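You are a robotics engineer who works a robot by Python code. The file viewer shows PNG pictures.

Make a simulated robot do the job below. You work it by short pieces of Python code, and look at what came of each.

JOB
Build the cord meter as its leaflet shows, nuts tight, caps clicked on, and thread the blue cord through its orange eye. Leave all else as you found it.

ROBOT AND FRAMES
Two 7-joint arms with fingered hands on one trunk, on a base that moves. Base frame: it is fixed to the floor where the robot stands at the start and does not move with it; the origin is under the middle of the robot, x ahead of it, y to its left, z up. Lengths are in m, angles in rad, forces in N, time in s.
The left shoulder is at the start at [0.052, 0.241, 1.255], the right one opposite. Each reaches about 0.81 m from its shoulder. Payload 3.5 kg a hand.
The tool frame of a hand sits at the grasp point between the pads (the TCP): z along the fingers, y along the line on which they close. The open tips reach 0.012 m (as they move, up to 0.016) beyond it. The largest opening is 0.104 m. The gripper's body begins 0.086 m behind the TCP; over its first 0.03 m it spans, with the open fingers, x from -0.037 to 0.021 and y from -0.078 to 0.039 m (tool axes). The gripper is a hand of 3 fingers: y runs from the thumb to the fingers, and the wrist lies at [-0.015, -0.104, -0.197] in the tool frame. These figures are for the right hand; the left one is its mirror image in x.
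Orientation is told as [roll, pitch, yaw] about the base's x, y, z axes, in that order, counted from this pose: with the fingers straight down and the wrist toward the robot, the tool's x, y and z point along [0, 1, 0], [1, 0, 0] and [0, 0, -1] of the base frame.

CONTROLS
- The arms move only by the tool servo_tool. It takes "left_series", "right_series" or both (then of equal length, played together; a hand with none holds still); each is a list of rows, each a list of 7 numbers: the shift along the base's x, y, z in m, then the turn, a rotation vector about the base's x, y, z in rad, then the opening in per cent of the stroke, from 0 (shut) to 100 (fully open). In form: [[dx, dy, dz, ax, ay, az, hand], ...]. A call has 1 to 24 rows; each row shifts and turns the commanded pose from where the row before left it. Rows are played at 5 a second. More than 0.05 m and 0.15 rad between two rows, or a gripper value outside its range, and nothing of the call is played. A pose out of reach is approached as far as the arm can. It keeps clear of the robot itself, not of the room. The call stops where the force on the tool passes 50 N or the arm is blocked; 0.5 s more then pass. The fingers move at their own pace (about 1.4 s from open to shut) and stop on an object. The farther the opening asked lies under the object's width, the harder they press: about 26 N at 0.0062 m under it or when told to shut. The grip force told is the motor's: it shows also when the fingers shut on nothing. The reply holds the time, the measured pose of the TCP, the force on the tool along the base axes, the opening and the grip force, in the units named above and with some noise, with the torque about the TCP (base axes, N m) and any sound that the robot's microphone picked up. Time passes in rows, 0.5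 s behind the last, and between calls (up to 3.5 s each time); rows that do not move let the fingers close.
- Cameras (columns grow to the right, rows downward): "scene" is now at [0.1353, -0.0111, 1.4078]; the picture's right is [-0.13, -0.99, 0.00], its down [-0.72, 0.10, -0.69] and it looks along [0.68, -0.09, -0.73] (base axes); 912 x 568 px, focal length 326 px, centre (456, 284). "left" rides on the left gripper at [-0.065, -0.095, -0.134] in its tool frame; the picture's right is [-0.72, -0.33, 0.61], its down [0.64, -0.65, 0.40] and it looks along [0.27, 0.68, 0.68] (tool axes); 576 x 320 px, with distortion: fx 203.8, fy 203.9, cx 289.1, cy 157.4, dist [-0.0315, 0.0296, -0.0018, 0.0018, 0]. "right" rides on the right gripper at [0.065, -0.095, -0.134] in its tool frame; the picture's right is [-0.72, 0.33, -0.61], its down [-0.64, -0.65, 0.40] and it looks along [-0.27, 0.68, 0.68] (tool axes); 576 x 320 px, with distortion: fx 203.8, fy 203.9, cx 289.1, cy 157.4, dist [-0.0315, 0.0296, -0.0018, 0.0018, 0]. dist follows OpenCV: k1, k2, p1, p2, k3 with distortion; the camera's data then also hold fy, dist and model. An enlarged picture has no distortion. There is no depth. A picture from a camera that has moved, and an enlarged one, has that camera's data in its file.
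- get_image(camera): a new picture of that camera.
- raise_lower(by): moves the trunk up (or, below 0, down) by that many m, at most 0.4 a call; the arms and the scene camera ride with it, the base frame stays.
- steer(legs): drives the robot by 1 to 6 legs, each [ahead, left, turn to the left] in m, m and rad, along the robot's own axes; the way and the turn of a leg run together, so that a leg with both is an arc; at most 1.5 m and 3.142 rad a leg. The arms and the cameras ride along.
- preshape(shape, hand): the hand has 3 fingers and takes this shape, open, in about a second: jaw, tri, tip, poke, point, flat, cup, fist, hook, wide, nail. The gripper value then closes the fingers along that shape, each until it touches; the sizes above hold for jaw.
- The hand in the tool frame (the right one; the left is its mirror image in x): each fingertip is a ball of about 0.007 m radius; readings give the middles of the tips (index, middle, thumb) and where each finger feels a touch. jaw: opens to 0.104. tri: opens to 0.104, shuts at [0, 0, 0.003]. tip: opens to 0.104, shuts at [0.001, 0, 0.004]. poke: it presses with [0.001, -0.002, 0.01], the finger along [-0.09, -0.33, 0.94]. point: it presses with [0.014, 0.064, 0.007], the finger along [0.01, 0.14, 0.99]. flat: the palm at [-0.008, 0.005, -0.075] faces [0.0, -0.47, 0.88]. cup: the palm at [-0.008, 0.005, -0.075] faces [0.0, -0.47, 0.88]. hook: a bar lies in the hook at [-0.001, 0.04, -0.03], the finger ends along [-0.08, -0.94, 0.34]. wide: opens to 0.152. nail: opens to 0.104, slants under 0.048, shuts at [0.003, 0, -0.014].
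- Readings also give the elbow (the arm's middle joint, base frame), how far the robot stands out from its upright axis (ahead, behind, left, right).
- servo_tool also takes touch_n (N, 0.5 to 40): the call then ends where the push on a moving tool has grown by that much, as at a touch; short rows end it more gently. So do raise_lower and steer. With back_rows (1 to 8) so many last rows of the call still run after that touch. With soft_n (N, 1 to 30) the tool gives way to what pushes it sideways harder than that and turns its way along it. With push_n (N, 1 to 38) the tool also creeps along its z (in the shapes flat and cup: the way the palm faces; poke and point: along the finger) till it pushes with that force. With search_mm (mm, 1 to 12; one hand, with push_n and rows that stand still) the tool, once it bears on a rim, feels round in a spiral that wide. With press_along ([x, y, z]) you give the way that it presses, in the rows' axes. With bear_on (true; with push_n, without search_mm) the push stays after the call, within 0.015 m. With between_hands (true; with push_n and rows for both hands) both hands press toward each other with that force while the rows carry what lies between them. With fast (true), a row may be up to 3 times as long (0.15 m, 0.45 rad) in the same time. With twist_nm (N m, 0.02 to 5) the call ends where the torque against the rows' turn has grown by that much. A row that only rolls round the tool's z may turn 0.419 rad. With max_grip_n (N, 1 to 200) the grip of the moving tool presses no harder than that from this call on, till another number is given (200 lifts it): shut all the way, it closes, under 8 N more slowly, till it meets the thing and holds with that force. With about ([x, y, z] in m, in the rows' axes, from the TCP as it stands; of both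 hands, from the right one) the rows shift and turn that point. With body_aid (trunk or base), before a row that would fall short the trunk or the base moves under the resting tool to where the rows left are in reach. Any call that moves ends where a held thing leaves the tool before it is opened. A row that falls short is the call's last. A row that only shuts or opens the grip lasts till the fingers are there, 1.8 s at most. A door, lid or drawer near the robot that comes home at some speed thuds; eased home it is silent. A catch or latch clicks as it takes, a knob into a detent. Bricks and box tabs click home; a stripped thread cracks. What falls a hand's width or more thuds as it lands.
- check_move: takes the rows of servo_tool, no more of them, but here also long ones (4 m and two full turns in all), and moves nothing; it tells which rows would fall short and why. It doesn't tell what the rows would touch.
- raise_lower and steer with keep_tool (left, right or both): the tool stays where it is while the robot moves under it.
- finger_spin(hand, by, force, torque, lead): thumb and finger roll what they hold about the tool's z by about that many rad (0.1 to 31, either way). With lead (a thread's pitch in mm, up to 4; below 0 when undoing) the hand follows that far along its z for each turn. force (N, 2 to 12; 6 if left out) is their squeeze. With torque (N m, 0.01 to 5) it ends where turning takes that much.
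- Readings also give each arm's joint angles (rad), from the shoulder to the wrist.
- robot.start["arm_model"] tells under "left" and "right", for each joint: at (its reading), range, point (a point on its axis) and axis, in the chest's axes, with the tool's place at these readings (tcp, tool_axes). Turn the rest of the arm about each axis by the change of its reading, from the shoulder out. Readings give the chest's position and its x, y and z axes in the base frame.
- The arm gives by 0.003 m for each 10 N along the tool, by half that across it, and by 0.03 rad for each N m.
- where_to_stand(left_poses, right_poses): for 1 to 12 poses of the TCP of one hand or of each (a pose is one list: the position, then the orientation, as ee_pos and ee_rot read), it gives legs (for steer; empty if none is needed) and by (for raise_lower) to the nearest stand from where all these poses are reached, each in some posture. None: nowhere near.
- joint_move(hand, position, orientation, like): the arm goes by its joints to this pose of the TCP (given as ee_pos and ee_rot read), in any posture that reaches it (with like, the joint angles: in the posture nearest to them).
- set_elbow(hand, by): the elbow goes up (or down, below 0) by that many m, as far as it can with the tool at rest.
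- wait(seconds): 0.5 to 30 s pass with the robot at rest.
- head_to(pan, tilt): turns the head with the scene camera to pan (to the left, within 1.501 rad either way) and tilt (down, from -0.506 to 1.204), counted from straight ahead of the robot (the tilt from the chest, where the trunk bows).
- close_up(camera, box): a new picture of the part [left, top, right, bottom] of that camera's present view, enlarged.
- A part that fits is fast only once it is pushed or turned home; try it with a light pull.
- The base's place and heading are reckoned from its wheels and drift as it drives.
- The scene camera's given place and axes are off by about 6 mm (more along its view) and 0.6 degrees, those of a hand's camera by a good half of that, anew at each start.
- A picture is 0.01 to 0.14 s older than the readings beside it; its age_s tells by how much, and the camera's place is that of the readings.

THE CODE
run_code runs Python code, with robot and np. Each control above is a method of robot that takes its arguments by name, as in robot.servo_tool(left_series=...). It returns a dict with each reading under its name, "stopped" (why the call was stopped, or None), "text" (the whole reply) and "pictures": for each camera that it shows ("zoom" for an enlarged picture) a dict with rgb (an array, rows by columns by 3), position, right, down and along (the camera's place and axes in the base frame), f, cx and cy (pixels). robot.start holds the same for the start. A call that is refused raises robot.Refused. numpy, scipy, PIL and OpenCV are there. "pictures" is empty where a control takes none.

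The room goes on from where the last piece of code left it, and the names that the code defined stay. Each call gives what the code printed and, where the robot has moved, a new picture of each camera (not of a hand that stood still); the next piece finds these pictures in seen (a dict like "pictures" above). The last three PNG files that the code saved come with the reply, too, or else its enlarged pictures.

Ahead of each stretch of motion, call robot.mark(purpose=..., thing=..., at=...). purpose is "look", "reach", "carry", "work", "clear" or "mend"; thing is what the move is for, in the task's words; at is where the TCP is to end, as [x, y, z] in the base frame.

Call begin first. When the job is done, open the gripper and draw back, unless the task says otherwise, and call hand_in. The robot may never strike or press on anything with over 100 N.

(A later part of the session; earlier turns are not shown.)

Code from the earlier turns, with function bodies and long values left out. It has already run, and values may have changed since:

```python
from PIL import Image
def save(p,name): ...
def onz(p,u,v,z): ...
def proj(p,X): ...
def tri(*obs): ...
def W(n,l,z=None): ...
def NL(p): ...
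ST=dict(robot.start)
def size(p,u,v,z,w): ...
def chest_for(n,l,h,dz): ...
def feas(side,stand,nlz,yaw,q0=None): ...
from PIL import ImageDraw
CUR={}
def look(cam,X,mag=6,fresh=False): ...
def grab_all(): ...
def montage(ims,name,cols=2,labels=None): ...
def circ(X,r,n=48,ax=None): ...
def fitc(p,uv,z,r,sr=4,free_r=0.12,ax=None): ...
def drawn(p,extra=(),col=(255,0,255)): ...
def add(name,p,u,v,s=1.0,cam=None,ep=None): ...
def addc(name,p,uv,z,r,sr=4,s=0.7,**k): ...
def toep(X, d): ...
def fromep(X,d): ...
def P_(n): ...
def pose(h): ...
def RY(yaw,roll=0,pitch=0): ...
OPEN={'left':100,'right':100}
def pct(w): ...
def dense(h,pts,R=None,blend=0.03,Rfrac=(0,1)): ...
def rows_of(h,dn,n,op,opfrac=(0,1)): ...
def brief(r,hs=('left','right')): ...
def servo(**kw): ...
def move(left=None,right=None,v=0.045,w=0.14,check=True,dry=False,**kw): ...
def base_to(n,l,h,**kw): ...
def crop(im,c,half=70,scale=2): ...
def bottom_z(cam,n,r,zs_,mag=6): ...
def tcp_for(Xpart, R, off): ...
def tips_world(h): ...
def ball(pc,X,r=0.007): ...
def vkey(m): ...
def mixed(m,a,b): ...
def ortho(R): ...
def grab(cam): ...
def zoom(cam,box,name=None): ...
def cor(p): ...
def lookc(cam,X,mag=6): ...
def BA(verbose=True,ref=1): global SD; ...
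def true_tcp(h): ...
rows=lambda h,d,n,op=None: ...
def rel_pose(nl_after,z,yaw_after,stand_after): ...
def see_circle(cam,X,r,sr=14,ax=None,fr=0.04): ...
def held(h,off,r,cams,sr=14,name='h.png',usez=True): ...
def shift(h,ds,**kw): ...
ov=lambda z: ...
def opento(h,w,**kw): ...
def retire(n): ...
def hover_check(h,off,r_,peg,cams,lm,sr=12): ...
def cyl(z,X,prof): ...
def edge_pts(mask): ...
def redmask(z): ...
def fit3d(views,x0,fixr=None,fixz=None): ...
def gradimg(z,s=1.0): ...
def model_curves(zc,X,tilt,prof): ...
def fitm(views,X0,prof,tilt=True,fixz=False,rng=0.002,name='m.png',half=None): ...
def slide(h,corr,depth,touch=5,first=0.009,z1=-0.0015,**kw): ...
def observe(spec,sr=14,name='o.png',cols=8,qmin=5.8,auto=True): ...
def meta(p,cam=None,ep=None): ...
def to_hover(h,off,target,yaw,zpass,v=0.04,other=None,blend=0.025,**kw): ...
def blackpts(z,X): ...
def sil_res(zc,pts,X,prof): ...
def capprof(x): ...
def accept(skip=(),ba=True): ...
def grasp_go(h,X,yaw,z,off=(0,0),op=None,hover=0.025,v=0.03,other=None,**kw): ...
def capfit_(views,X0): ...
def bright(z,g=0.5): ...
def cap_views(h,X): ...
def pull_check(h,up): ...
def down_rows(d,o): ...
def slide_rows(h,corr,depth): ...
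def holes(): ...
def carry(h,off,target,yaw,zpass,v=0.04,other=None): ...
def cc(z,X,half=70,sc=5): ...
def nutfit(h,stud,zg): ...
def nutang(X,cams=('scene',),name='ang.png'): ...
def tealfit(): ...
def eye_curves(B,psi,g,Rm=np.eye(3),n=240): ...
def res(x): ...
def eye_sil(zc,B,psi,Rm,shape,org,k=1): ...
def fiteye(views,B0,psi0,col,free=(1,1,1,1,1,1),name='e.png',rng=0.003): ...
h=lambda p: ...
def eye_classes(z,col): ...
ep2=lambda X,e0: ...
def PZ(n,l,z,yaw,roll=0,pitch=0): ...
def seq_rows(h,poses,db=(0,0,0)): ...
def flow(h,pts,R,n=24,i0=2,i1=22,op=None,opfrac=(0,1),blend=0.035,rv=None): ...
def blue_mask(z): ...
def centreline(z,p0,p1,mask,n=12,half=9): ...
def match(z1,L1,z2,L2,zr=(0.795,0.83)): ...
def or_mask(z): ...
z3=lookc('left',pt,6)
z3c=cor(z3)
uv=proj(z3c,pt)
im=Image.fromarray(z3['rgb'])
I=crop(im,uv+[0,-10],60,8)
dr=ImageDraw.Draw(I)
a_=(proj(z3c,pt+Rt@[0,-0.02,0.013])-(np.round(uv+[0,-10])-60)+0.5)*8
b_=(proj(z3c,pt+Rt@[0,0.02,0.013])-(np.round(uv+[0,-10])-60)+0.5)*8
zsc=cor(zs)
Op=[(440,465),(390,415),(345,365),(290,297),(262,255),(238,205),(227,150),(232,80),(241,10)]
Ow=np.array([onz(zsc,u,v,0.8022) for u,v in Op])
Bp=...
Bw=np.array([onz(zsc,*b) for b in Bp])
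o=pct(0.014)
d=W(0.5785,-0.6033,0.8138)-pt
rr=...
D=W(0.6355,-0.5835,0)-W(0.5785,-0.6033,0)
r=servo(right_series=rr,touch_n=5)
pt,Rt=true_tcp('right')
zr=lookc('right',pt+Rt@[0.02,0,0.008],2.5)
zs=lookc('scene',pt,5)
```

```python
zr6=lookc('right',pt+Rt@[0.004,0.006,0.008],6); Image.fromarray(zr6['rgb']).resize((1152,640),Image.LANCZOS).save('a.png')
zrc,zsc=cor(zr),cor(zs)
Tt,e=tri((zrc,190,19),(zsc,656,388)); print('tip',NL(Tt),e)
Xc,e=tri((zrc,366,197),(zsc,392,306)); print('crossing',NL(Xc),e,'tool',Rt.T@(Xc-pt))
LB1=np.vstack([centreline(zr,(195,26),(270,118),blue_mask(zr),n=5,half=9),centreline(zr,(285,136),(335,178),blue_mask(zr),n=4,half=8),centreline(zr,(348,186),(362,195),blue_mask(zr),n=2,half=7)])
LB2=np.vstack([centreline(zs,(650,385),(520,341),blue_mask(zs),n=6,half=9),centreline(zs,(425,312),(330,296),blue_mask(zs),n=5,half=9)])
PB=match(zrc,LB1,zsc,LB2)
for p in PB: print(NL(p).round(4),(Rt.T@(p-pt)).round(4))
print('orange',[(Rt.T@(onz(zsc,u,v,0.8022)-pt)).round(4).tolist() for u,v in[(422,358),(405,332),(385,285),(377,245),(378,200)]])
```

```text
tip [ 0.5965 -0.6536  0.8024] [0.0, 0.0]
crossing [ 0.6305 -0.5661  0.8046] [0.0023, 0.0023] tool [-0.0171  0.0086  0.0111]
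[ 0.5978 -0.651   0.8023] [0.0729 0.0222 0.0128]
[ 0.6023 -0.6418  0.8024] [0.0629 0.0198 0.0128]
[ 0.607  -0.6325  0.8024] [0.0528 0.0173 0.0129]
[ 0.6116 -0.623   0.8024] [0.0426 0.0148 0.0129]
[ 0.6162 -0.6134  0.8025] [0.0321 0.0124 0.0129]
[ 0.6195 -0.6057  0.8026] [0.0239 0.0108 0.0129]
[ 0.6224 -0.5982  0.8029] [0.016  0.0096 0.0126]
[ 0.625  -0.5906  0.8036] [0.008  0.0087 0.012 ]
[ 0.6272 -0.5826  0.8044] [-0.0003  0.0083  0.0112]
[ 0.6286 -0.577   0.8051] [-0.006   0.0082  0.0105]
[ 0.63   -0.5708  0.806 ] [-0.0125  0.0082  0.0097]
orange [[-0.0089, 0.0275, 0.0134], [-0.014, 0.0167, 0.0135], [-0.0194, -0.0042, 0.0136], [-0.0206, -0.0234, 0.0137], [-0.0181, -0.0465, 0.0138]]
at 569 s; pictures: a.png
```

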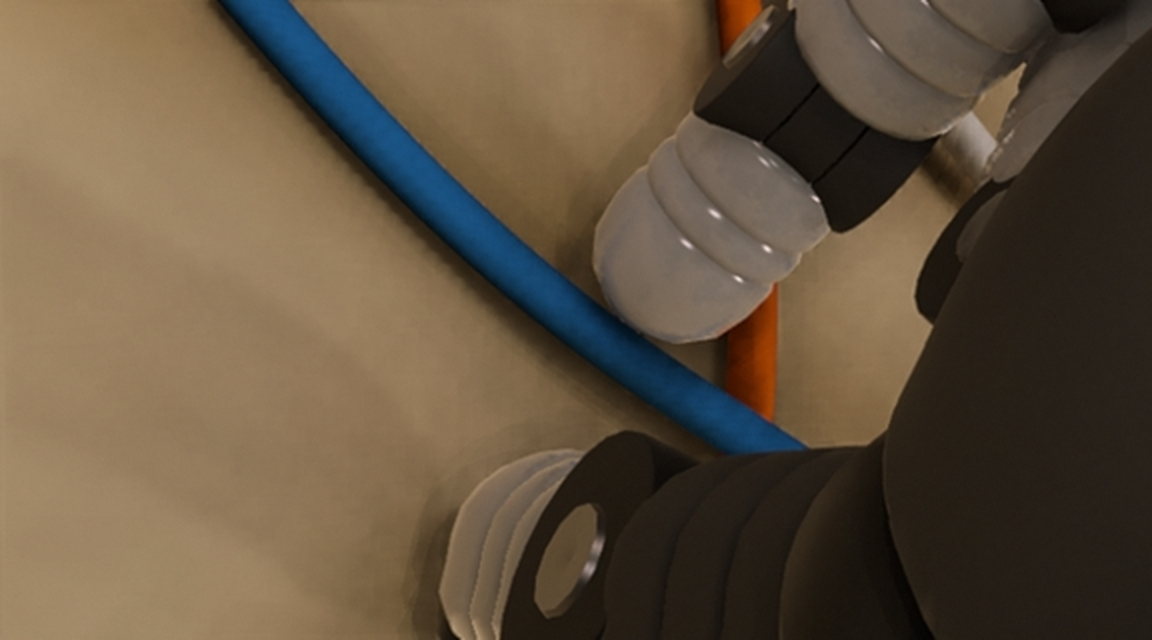

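```python
d=Rt@np.array([-0.0065,0.009,0]); o=pct(0.007)
r=servo(right_series=[[d[0]*0.5,d[1]*0.5,0,0,0,-0.1,pct(0.009)],[d[0]*0.5,d[1]*0.5,-0.001,0,0,-0.1,o]]); brief(r,['right']); print(r['right_fingertips'])
grab('right'); grab('scene'); pt,Rt=true_tcp('right'); print(NL(pt))
zr6=lookc('right',pt+Rt@[0.004,0.0,0.008],6); Image.fromarray(zr6['rgb']).resize((1152,640),Image.LANCZOS).save('a.png'); save(lookc('scene',pt,6),'b.png')
```

```text
right joints allow a turn about the tool's z of : [2.094, -0.524]
right NL [ 0.6277 -0.5766  0.8131] rpy [-0.002  0.004  2.728] F [-0.4, -0.7, 0.3] T [-0.01, -0.01, -0.02] w 0.0102 g 0.1 el [ 0.46 -0.6   1.1 ] q [1.328, 0.628, -1.508, 0.696, 1.787, -1.81, -2.67]
[[0.0009, 0.0087, 0.003], [-0.009, -0.004, -0.0479], [0.0003, -0.011, 0.0018]]
[ 0.6275 -0.5768  0.8136]
at 570 s; pictures: scene, right, a.png, b.png
```

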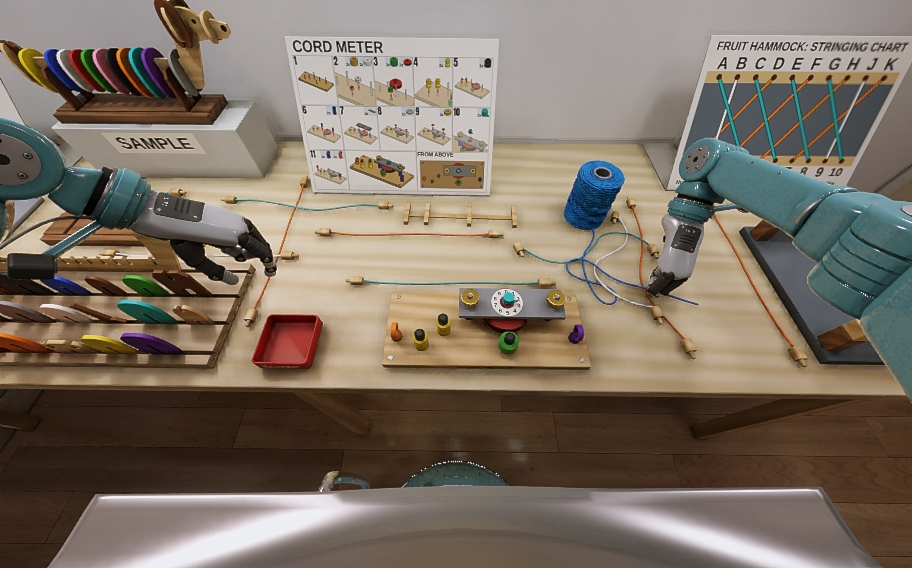

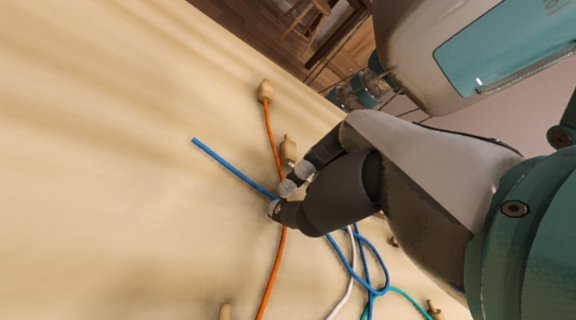

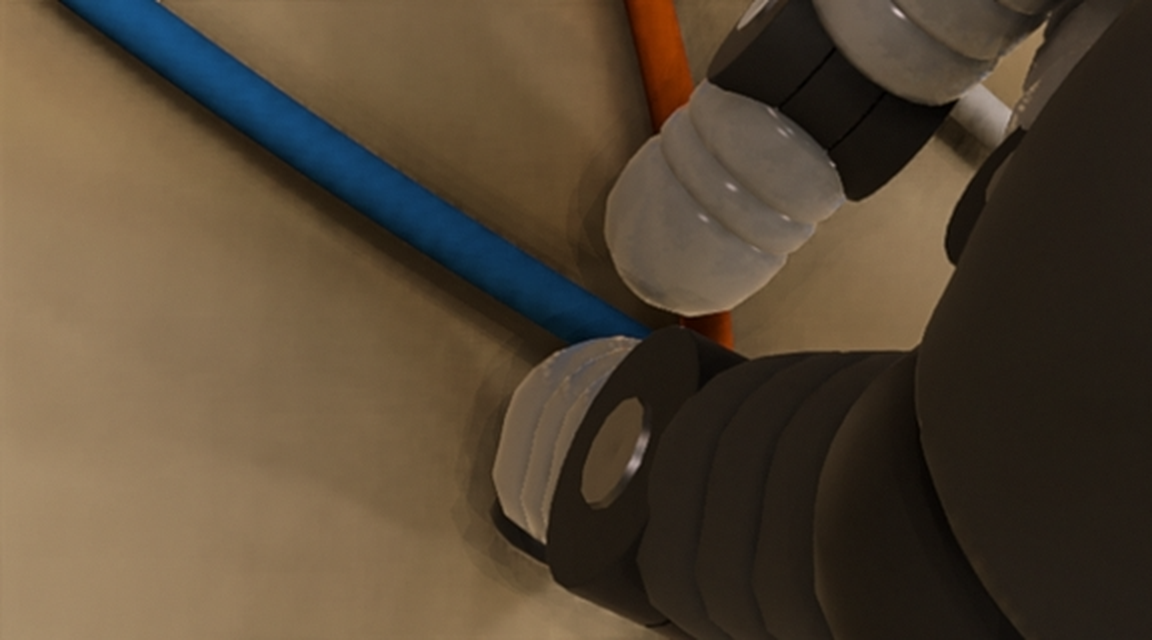

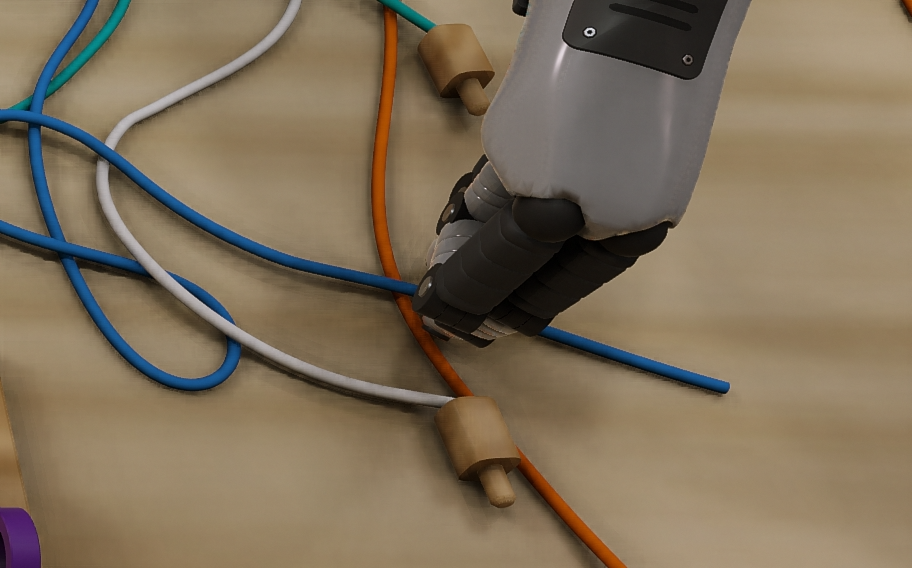

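```python
o=OPEN['right']
r=servo(right_series=[[0,0,-0.001,0,0,0,o],[0,0,0,0,0,0,o],[0,0,0,0,0,0,o],[0,0,0,0,0,0,0]],push_n=2.5,max_grip_n=3); brief(r,['right']); print(r['right_fingertips'])
grab('right'); grab('scene'); pt,Rt=true_tcp('right'); print(NL(pt))
zr6=lookc('right',pt+Rt@[0.004,0.0,0.008],6); Image.fromarray(zr6['rgb']).resize((1152,640),Image.LANCZOS).save('a.png')
```

```text
left_mean force : [-0.27, -0.31, 0.09]
right_mean force : [-0.15, -0.15, 3.81]
right_touch : [None, None, [0.0024, -0.0105, 0.0133]]
right joints allow a turn about the tool's z of : [2.094, -0.524]
right NL [ 0.6278 -0.5763  0.8129] rpy [-0.002  0.004  2.73 ] F [0.0, 0.2, 4.7] T [-0.04, -0.05, 0.0] w 0.0 g 0.0 el [ 0.46 -0.6   1.1 ] q [1.328, 0.623, -1.506, 0.689, 1.785, -1.812, -2.676]
[[0.001, 0.0072, 0.0042], [-0.0091, -0.0035, -0.0472], [0.0003, -0.0069, 0.0039]]
[ 0.6277 -0.5765  0.8134]
at 571 s; pictures: scene, right, a.png
```

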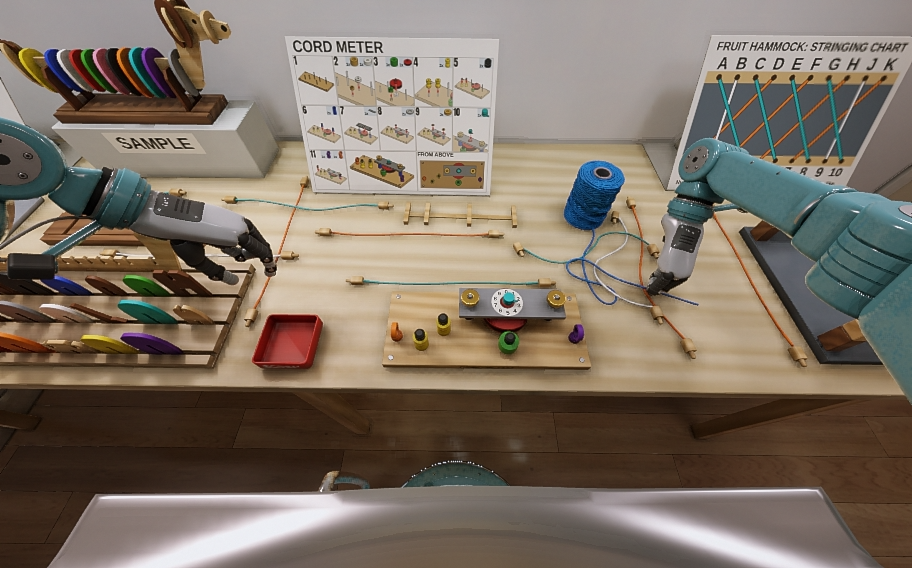

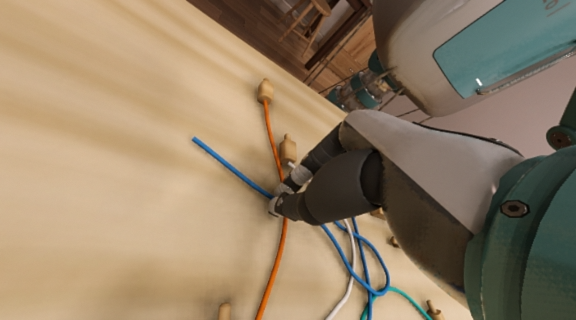

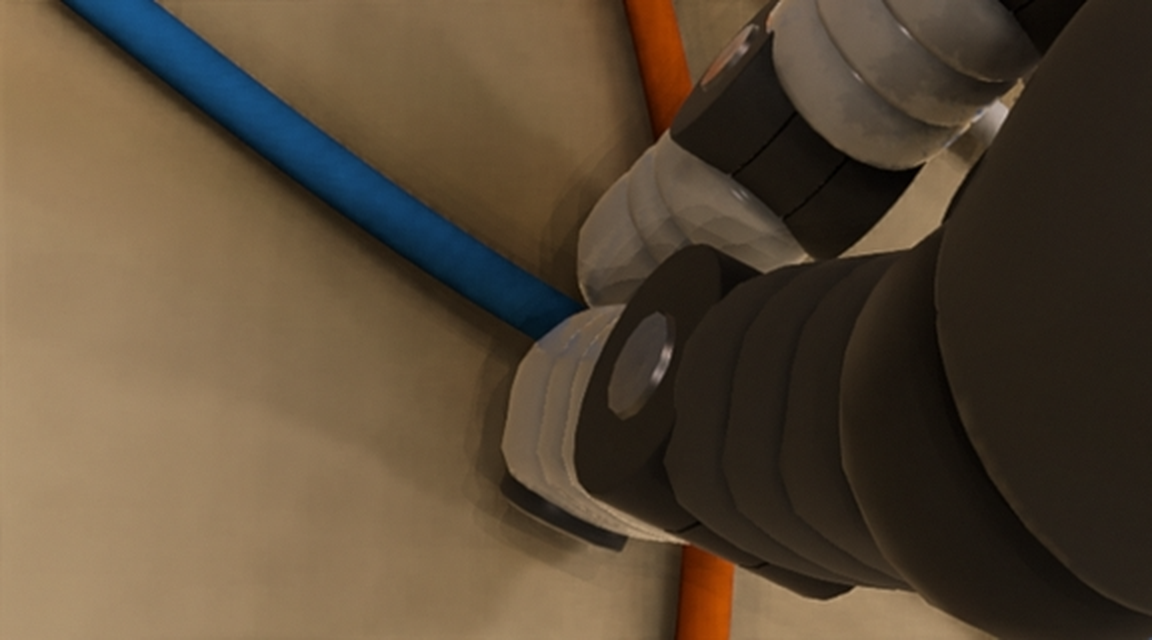

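```python
r=servo(right_series=[[0,0,0.004,0,0,0,0],[0,0,0.008,0,0,0,0],[0,0,0.008,0,0,0,0]]); brief(r,['right']); print(r['right_fingertips'])
grab('right'); grab('scene'); pt,Rt=true_tcp('right'); print(NL(pt))
zr=lookc('right',pt+Rt@[0.02,0,0.008],3); zs=lookc('scene',pt,5)
montage([zr,zs],'a.png',2)
```

```text
right joints allow a turn about the tool's z of : [2.094, -0.524]
right NL [ 0.6282 -0.577   0.8314] rpy [-0.002  0.004  2.73 ] F [-0.5, 0.9, -0.4] T [-0.01, -0.01, 0.04] w 0.0 g 3.8 el [ 0.46 -0.6   1.11] q [1.351, 0.665, -1.491, 0.768, 1.791, -1.836, -2.627]
[[0.0019, 0.0041, 0.0034], [-0.0094, -0.0043, -0.0533], [-0.0003, -0.0045, 0.0026]]
[ 0.6278 -0.5767  0.8318]
at 573 s; pictures: scene, right, a.png
```

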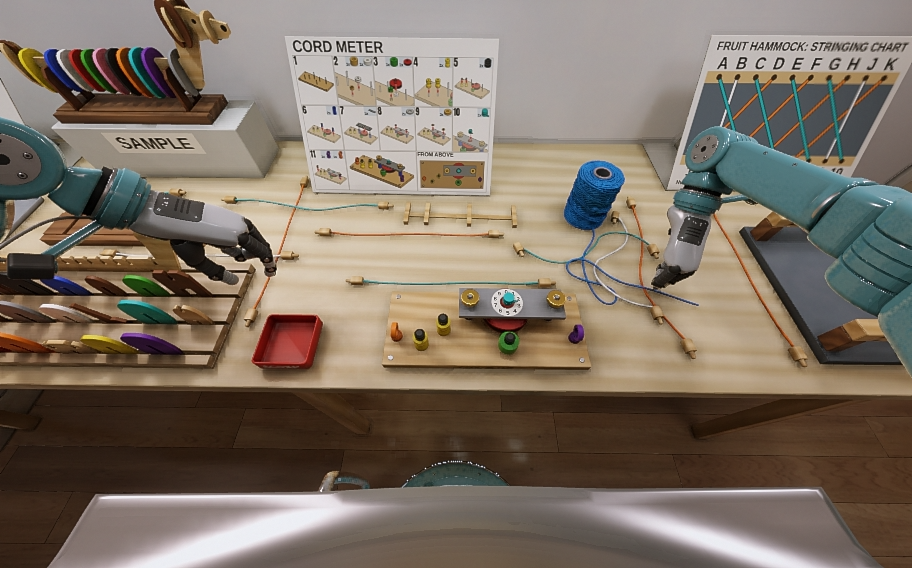

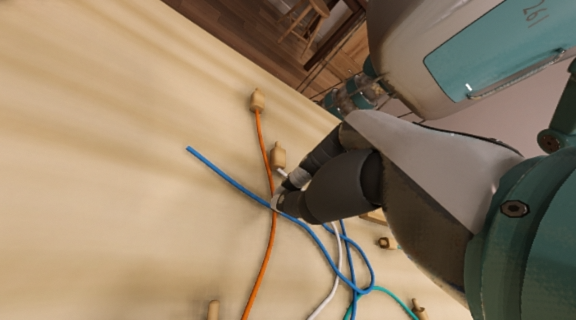

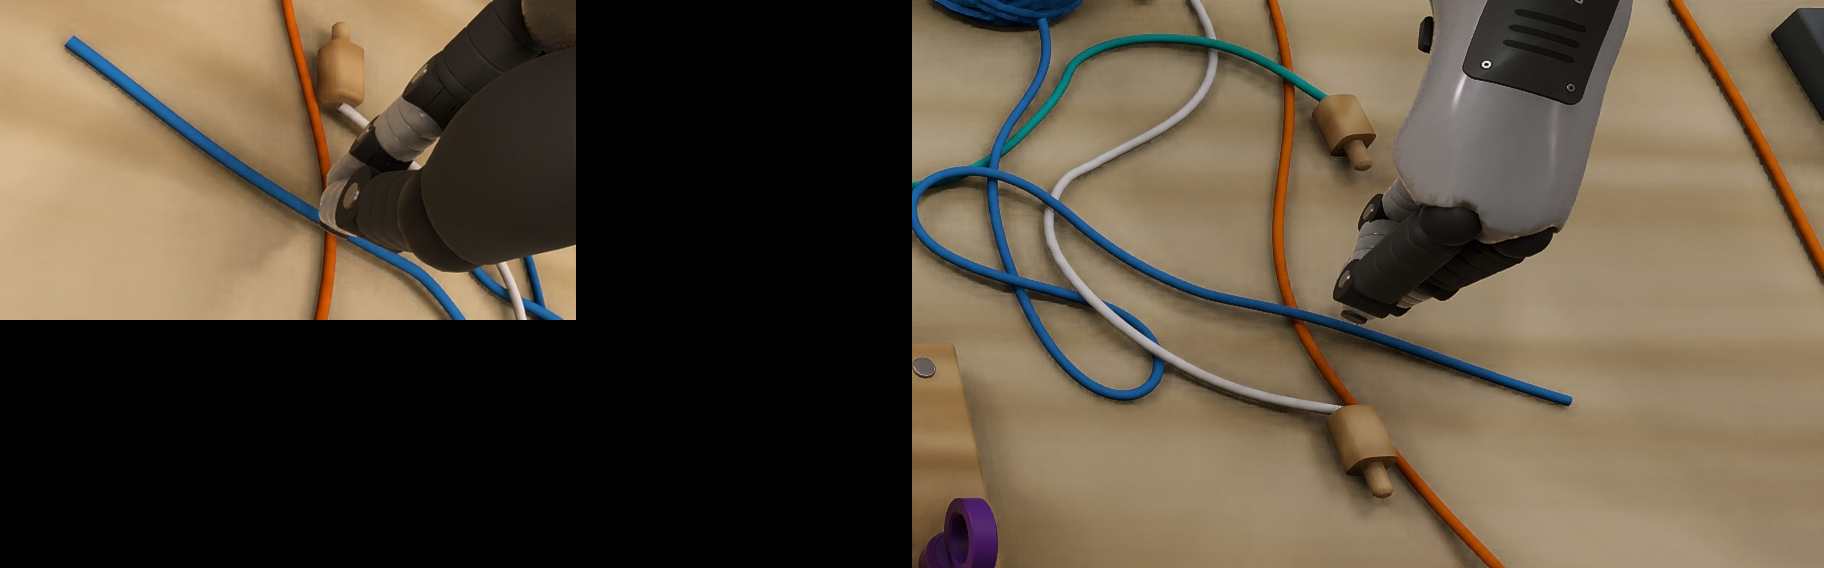

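```python
zrc,zsc=cor(zr),cor(zs)
Tt,e=tri((zrc,71,41),(zsc,658,401)); print('tip',NL(Tt),e)
LB1=np.vstack([centreline(zr,(78,46),(200,142),blue_mask(zr),n=5,half=9),centreline(zr,(225,160),(310,212),blue_mask(zr),n=6,half=9),centreline(zr,(362,245),(400,264),blue_mask(zr),n=3,half=8)])
LB2=np.vstack([centreline(zs,(652,399),(440,330),blue_mask(zs),n=8,half=9),centreline(zs,(420,323),(290,293),blue_mask(zs),n=6,half=9)])
PB=match(zrc,LB1,zsc,LB2)
for p in PB: print(NL(p).round(4),(Rt.T@(p-pt)).round(4))
print('orange',[(Rt.T@(onz(zsc,u,v,0.8022)-pt)).round(4).tolist() for u,v in[(412,368),(393,338),(374,290),(367,250),(368,205)]])
print('crossing',Rt.T@(onz(zsc,382,314,0.806)-pt))
```

```text
tip [ 0.5939 -0.656   0.8027] [0.0, 0.0]
[ 0.595  -0.654   0.8027] [ 0.0841 -0.0007  0.029 ]
[ 0.5989 -0.6444  0.8025] [ 0.0737 -0.0005  0.0292]
[ 0.6033 -0.6347  0.8025] [ 0.063  -0.0006  0.0292]
[ 0.6079 -0.6246  0.8027] [ 0.0519 -0.0008  0.029 ]
[ 0.6126 -0.6142  0.8032] [ 0.0405 -0.0009  0.0286]
[ 0.6162 -0.6058  0.8037] [ 0.0313 -0.0009  0.0281]
[ 0.6185 -0.6001  0.8041] [ 0.0252 -0.0007  0.0277]
[ 0.6207 -0.5943  0.8045] [ 0.019  -0.0005  0.0273]
[ 0.623  -0.5884  0.805 ] [ 0.0127 -0.0001  0.0268]
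[ 0.6251 -0.5823  0.8055] [0.0063 0.0004 0.0263]
[ 0.6271 -0.576   0.8059] [-0.0003  0.001   0.0259]
[ 0.6337 -0.5554  0.8066] [-0.0218  0.0033  0.0253]
[ 0.6356 -0.5477  0.807 ] [-0.0296  0.0046  0.0249]
[ 0.6375 -0.5398  0.8074] [-0.0377  0.006   0.0245]
orange [[0.0004, 0.0202, 0.0295], [-0.0076, 0.0091, 0.0296], [-0.0167, -0.011, 0.0297], [-0.0213, -0.0298, 0.0298], [-0.0233, -0.053, 0.0299]]
crossing [-0.0141  0.0026  0.0258]
at 573 s; pictures: none, as the robot has not moved
```

```python
d=Rt@np.array([-0.0005,0.002,0]); o=pct(0.007)
r=servo(right_series=[[d[0],d[1],0,0,0,-0.07,o],[0,0,-0.004,0,0,-0.07,o],[0,0,-0.008,0,0,0,o],[0,0,-0.005,0,0,0,o]]); brief(r,['right']); print(r['right_fingertips'])
r=servo(right_series=[[0,0,-0.002,0,0,0,o]]+[[0,0,0,0,0,0,o]]*2+[[0,0,0,0,0,0,0.4]],push_n=4); brief(r,['right']); print(r['right_fingertips'])
grab('right'); pt,Rt=true_tcp('right'); print(NL(pt))
zA=lookc('right',pt+Rt@[0.004,0.0,0.008],6)
r=servo(right_series=[[0,0,0.005,0,0,0,0.4],[0,0,0.008,0,0,0,0.4],[0,0,0.008,0,0,0,0.4]]); brief(r,['right']); print(r['right_fingertips'])
grab('right'); grab('scene'); pt,Rt=true_tcp('right'); print(NL(pt))
zB=lookc('right',pt+Rt@[0.004,0.0,0.008],6); zr=lookc('right',pt+Rt@[0.02,0,0.008],3); zs=lookc('scene',pt,5)
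montage([zA,zB,zr],'a.png',3); save(zs,'b.png')
```

```text
right joints allow a turn about the tool's z of : [1.92, -0.698]
right NL [ 0.6262 -0.574   0.8144] rpy [-0.002  0.003  2.586] F [-0.5, -0.1, 1.0] T [0.01, 0.05, 0.0] w 0.0082 g 0.0 el [ 0.46 -0.6   1.1 ] q [1.306, 0.663, -1.45, 0.723, 1.82, -1.787, -2.545]
[[0.0012, 0.0107, 0.0034], [-0.0096, -0.0038, -0.047], [0.0004, -0.012, 0.0035]]
left_mean force : [-0.33, -0.2, -0.16]
right_mean force : [-0.87, 0.34, 3.89]
right joints allow a turn about the tool's z of : [1.92, -0.698]
right NL [ 0.6258 -0.5735  0.814 ] rpy [-0.002  0.003  2.586] F [-0.3, -0.3, 3.3] T [-0.02, 0.02, 0.02] w 0.0 g 0.1 el [ 0.46 -0.6   1.1 ] q [1.304, 0.665, -1.449, 0.726, 1.82, -1.785, -2.545]
[[0.0018, 0.0043, 0.0042], [-0.0096, -0.0038, -0.047], [0.0007, -0.0057, 0.0035]]
[ 0.6259 -0.5736  0.8146]
right joints allow a turn about the tool's z of : [1.92, -0.698]
right NL [ 0.6255 -0.576   0.8347] rpy [-0.002  0.005  2.586] F [-0.2, -0.1, -0.3] T [0.01, -0.02, 0.01] w 0.0 g 2.9 el [ 0.45 -0.62  1.11] q [1.328, 0.709, -1.433, 0.806, 1.824, -1.813, -2.494]
[[0.0024, 0.0053, 0.0044], [-0.009, -0.0039, -0.0511], [-0.0002, -0.0042, 0.0032]]
[ 0.6258 -0.5755  0.8354]
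at 579 s; pictures: scene, right, a.png, b.png
```

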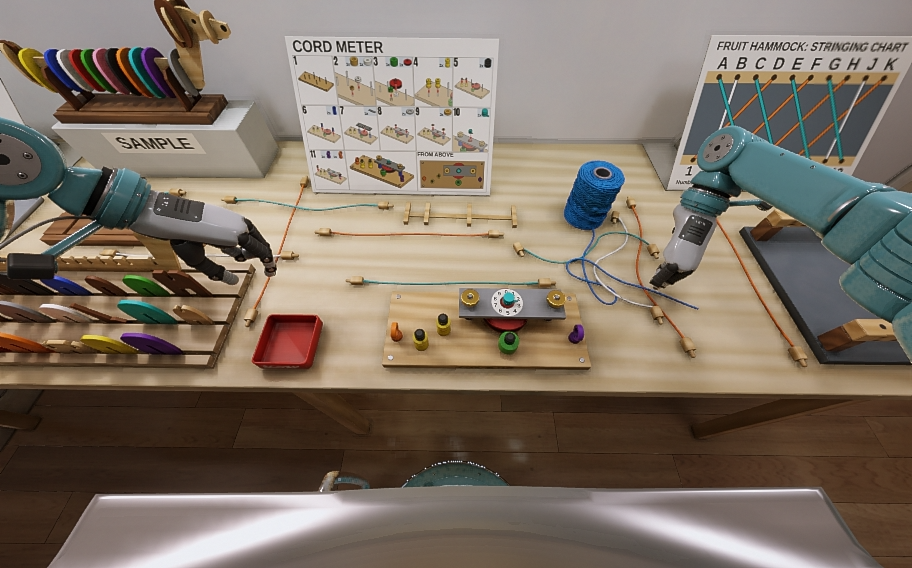

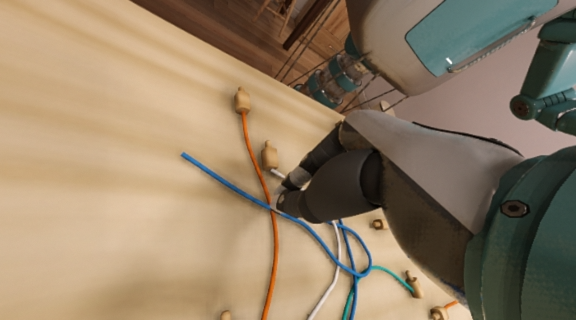

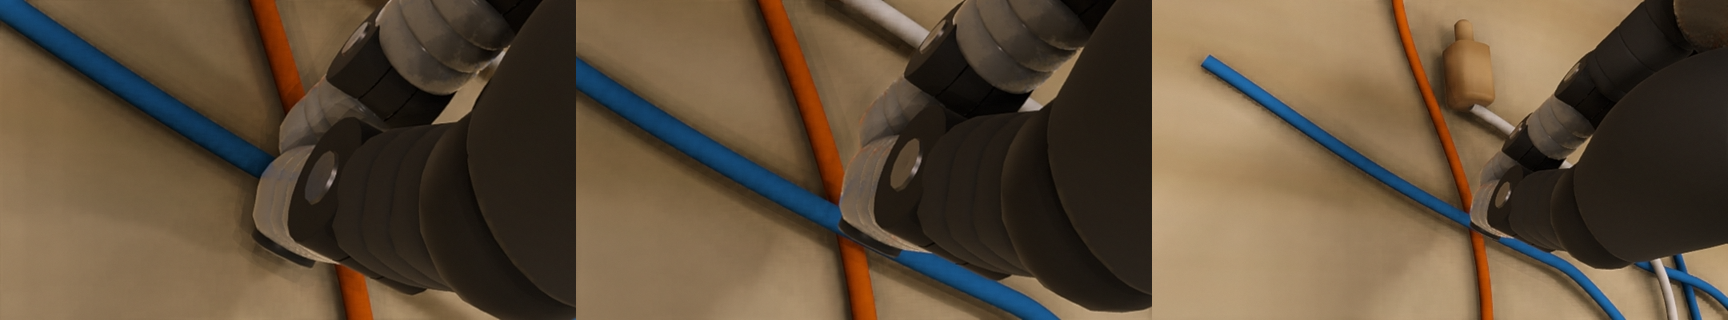

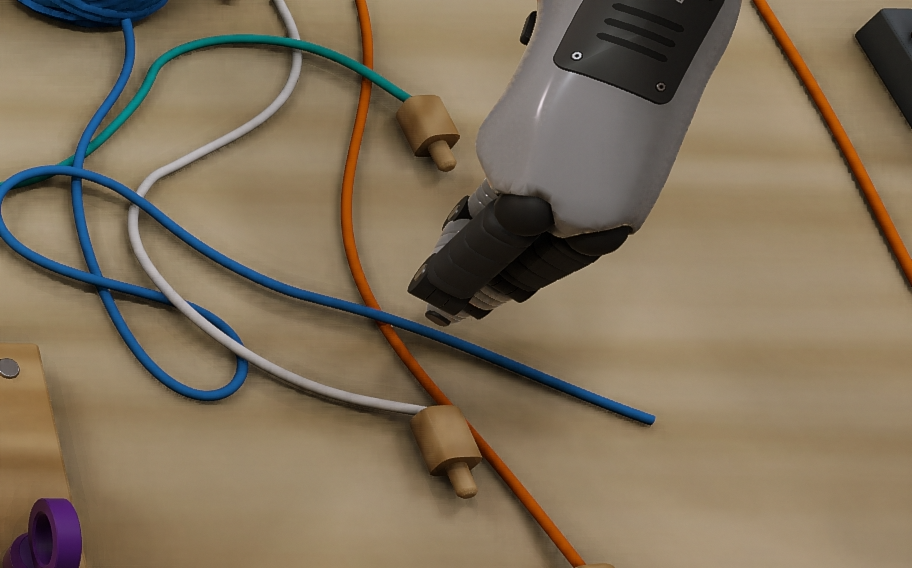

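```python
grab_all()
Xa=W(0.715,-0.468,0.805); Xb=W(0.77,-0.495,0.808)
s1=lookc('scene',W(0.73,-0.475,0.805),6); r1=lookc('right',W(0.69,-0.47,0.805),6); l1=lookc('left',W(0.73,-0.475,0.805),6)
save(s1,'a.png'); Image.fromarray(r1['rgb']).resize((1152,640),Image.LANCZOS).save('b.png'); Image.fromarray(l1['rgb']).resize((1728,960),Image.LANCZOS).save('c.png')
```

```text
at 581 s; pictures: a.png, b.png, c.png
```

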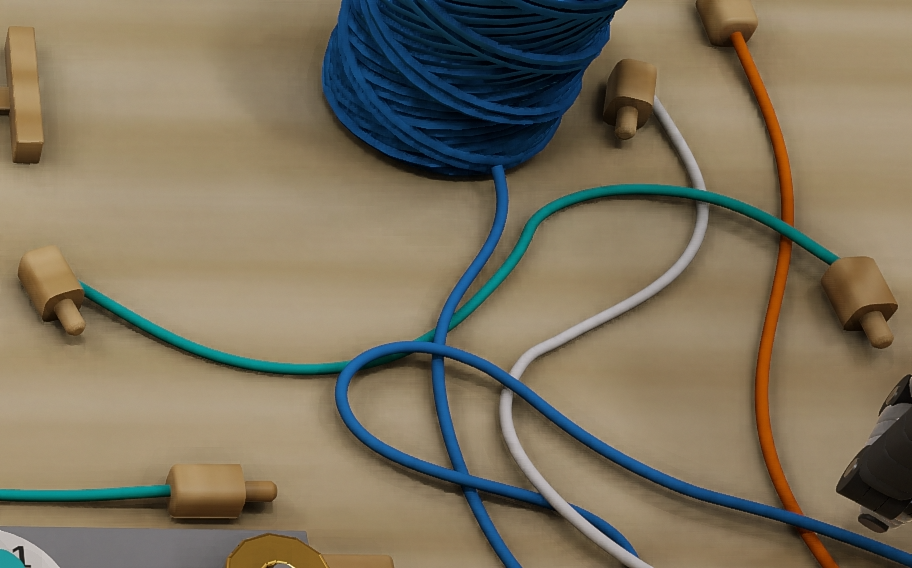

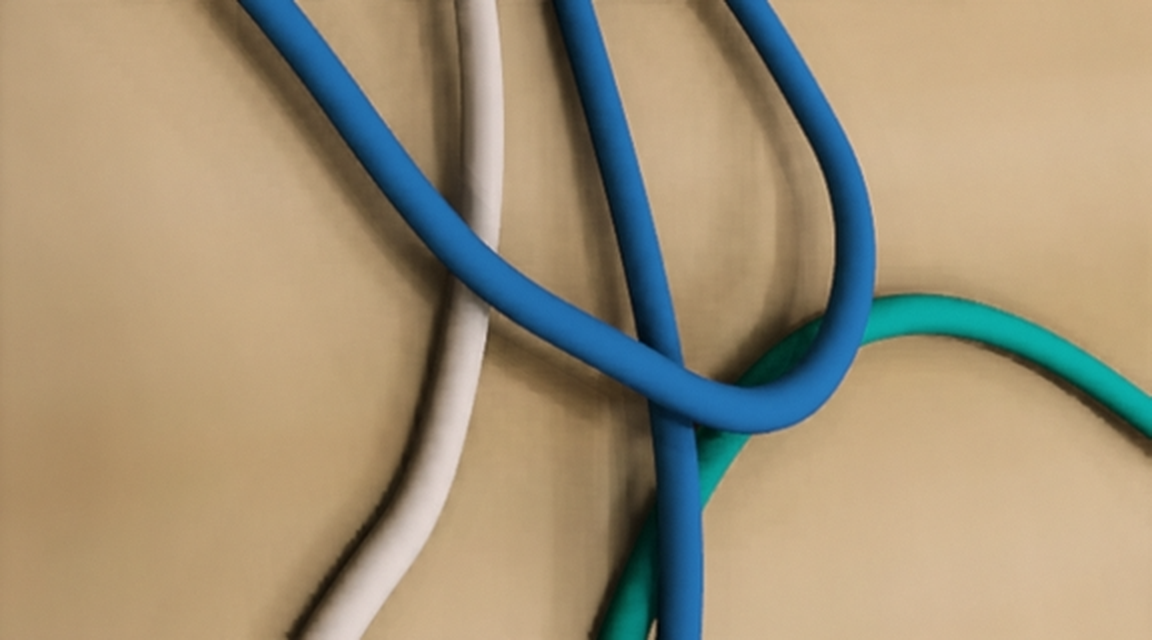

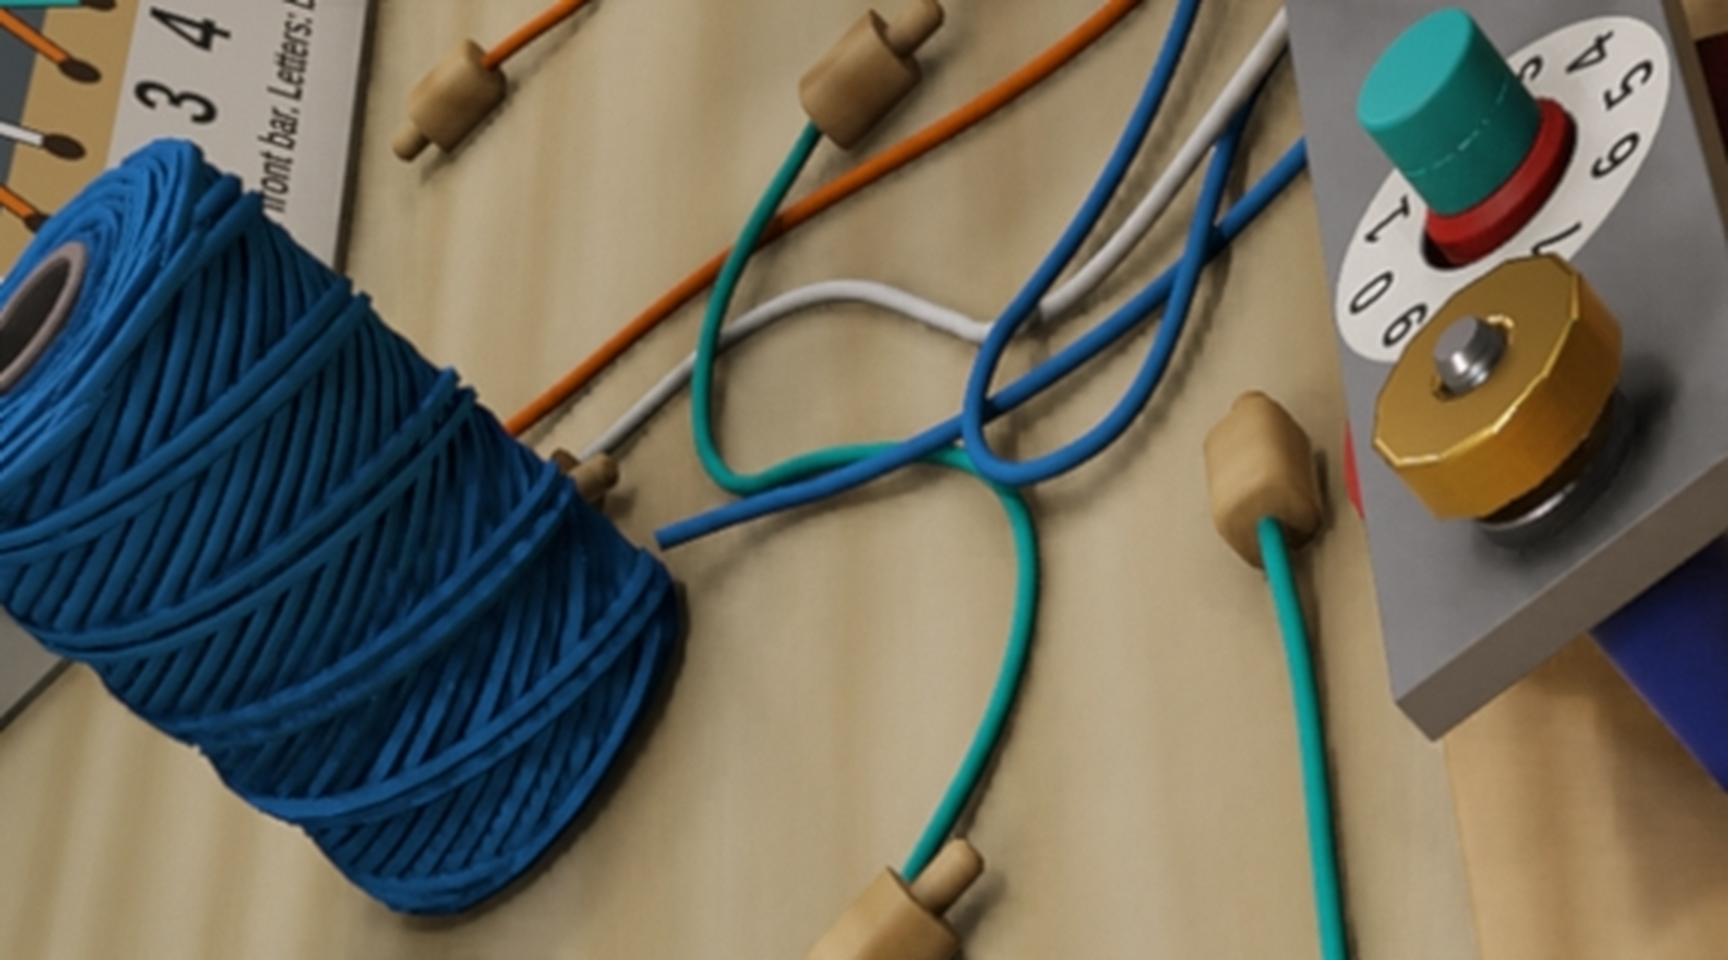

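```python
grab_all()
save(CUR['scene'],'s.png'); 
p=cor(CUR['scene'])
print(proj(p,W(0.59,-0.655,0.802)),proj(p,W(0.825,-0.489,0.925)),proj(p,W(0.69,-0.44,0.805)),proj(p,W(0.5288,-0.0994,0.84)))
u,v=proj(p,W(0.68,-0.53,0.805))
z=zoom('scene',[u-110,v-75,u+110,v+62],'z.png')
save(CUR['right'],'r.png')
```

```text
[698.5658 307.1409] [602.8999 170.9169] [573.2709 263.8468] [394.6438 330.6253]
at 583 s; pictures: s.png, z.png, r.png
```

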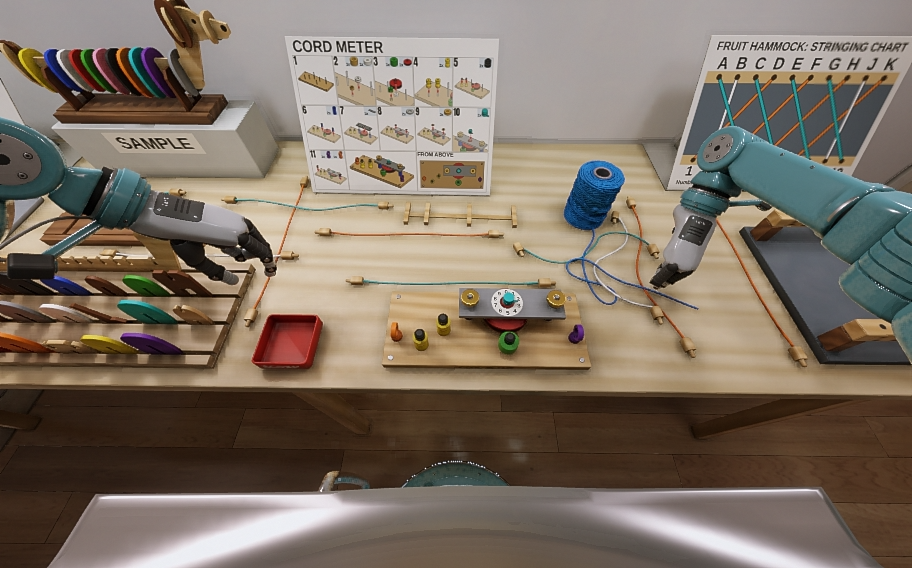

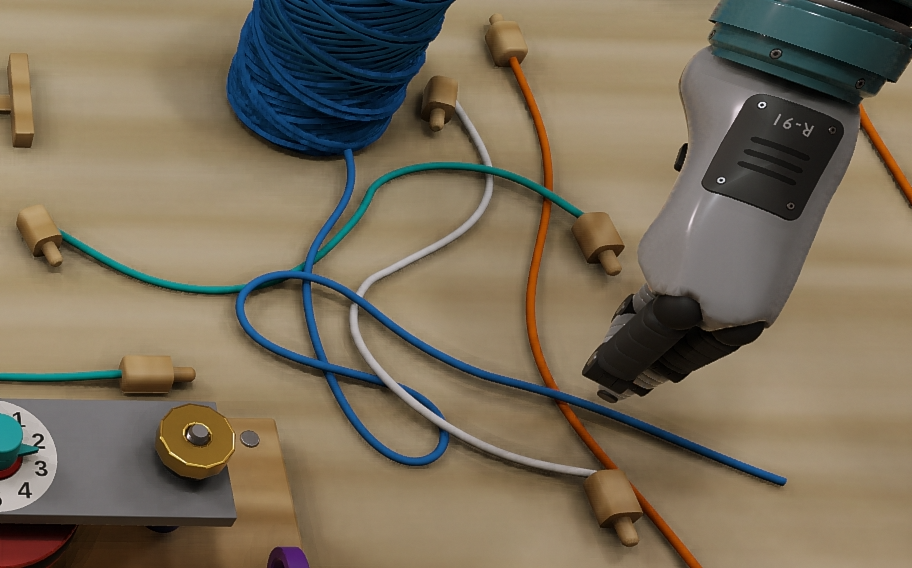

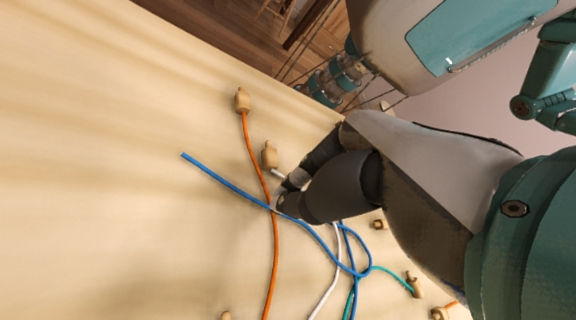

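```python
X=W(0.69,-0.455,0.808)
s1=lookc('scene',X,6); r1=lookc('right',X,4.5); l1=lookc('left',X,6)
for n,z in(('s1',s1),('r1',r1),('l1',l1)):
    if z is not None: save(z,n+'.png'); print(n,z['rgb'].shape,z['f'],NL(z['position']))
```

```text
s1 (568, 912, 3) 1954.3 [ 0.2974 -0.2003  1.336 ]
r1 (320, 576, 3) 900.9 [ 0.6714 -0.6807  0.9697]
l1 (320, 576, 3) 1209.9 [0.475  0.1619 1.0913]
at 585 s; pictures: s1.png, r1.png, l1.png
```

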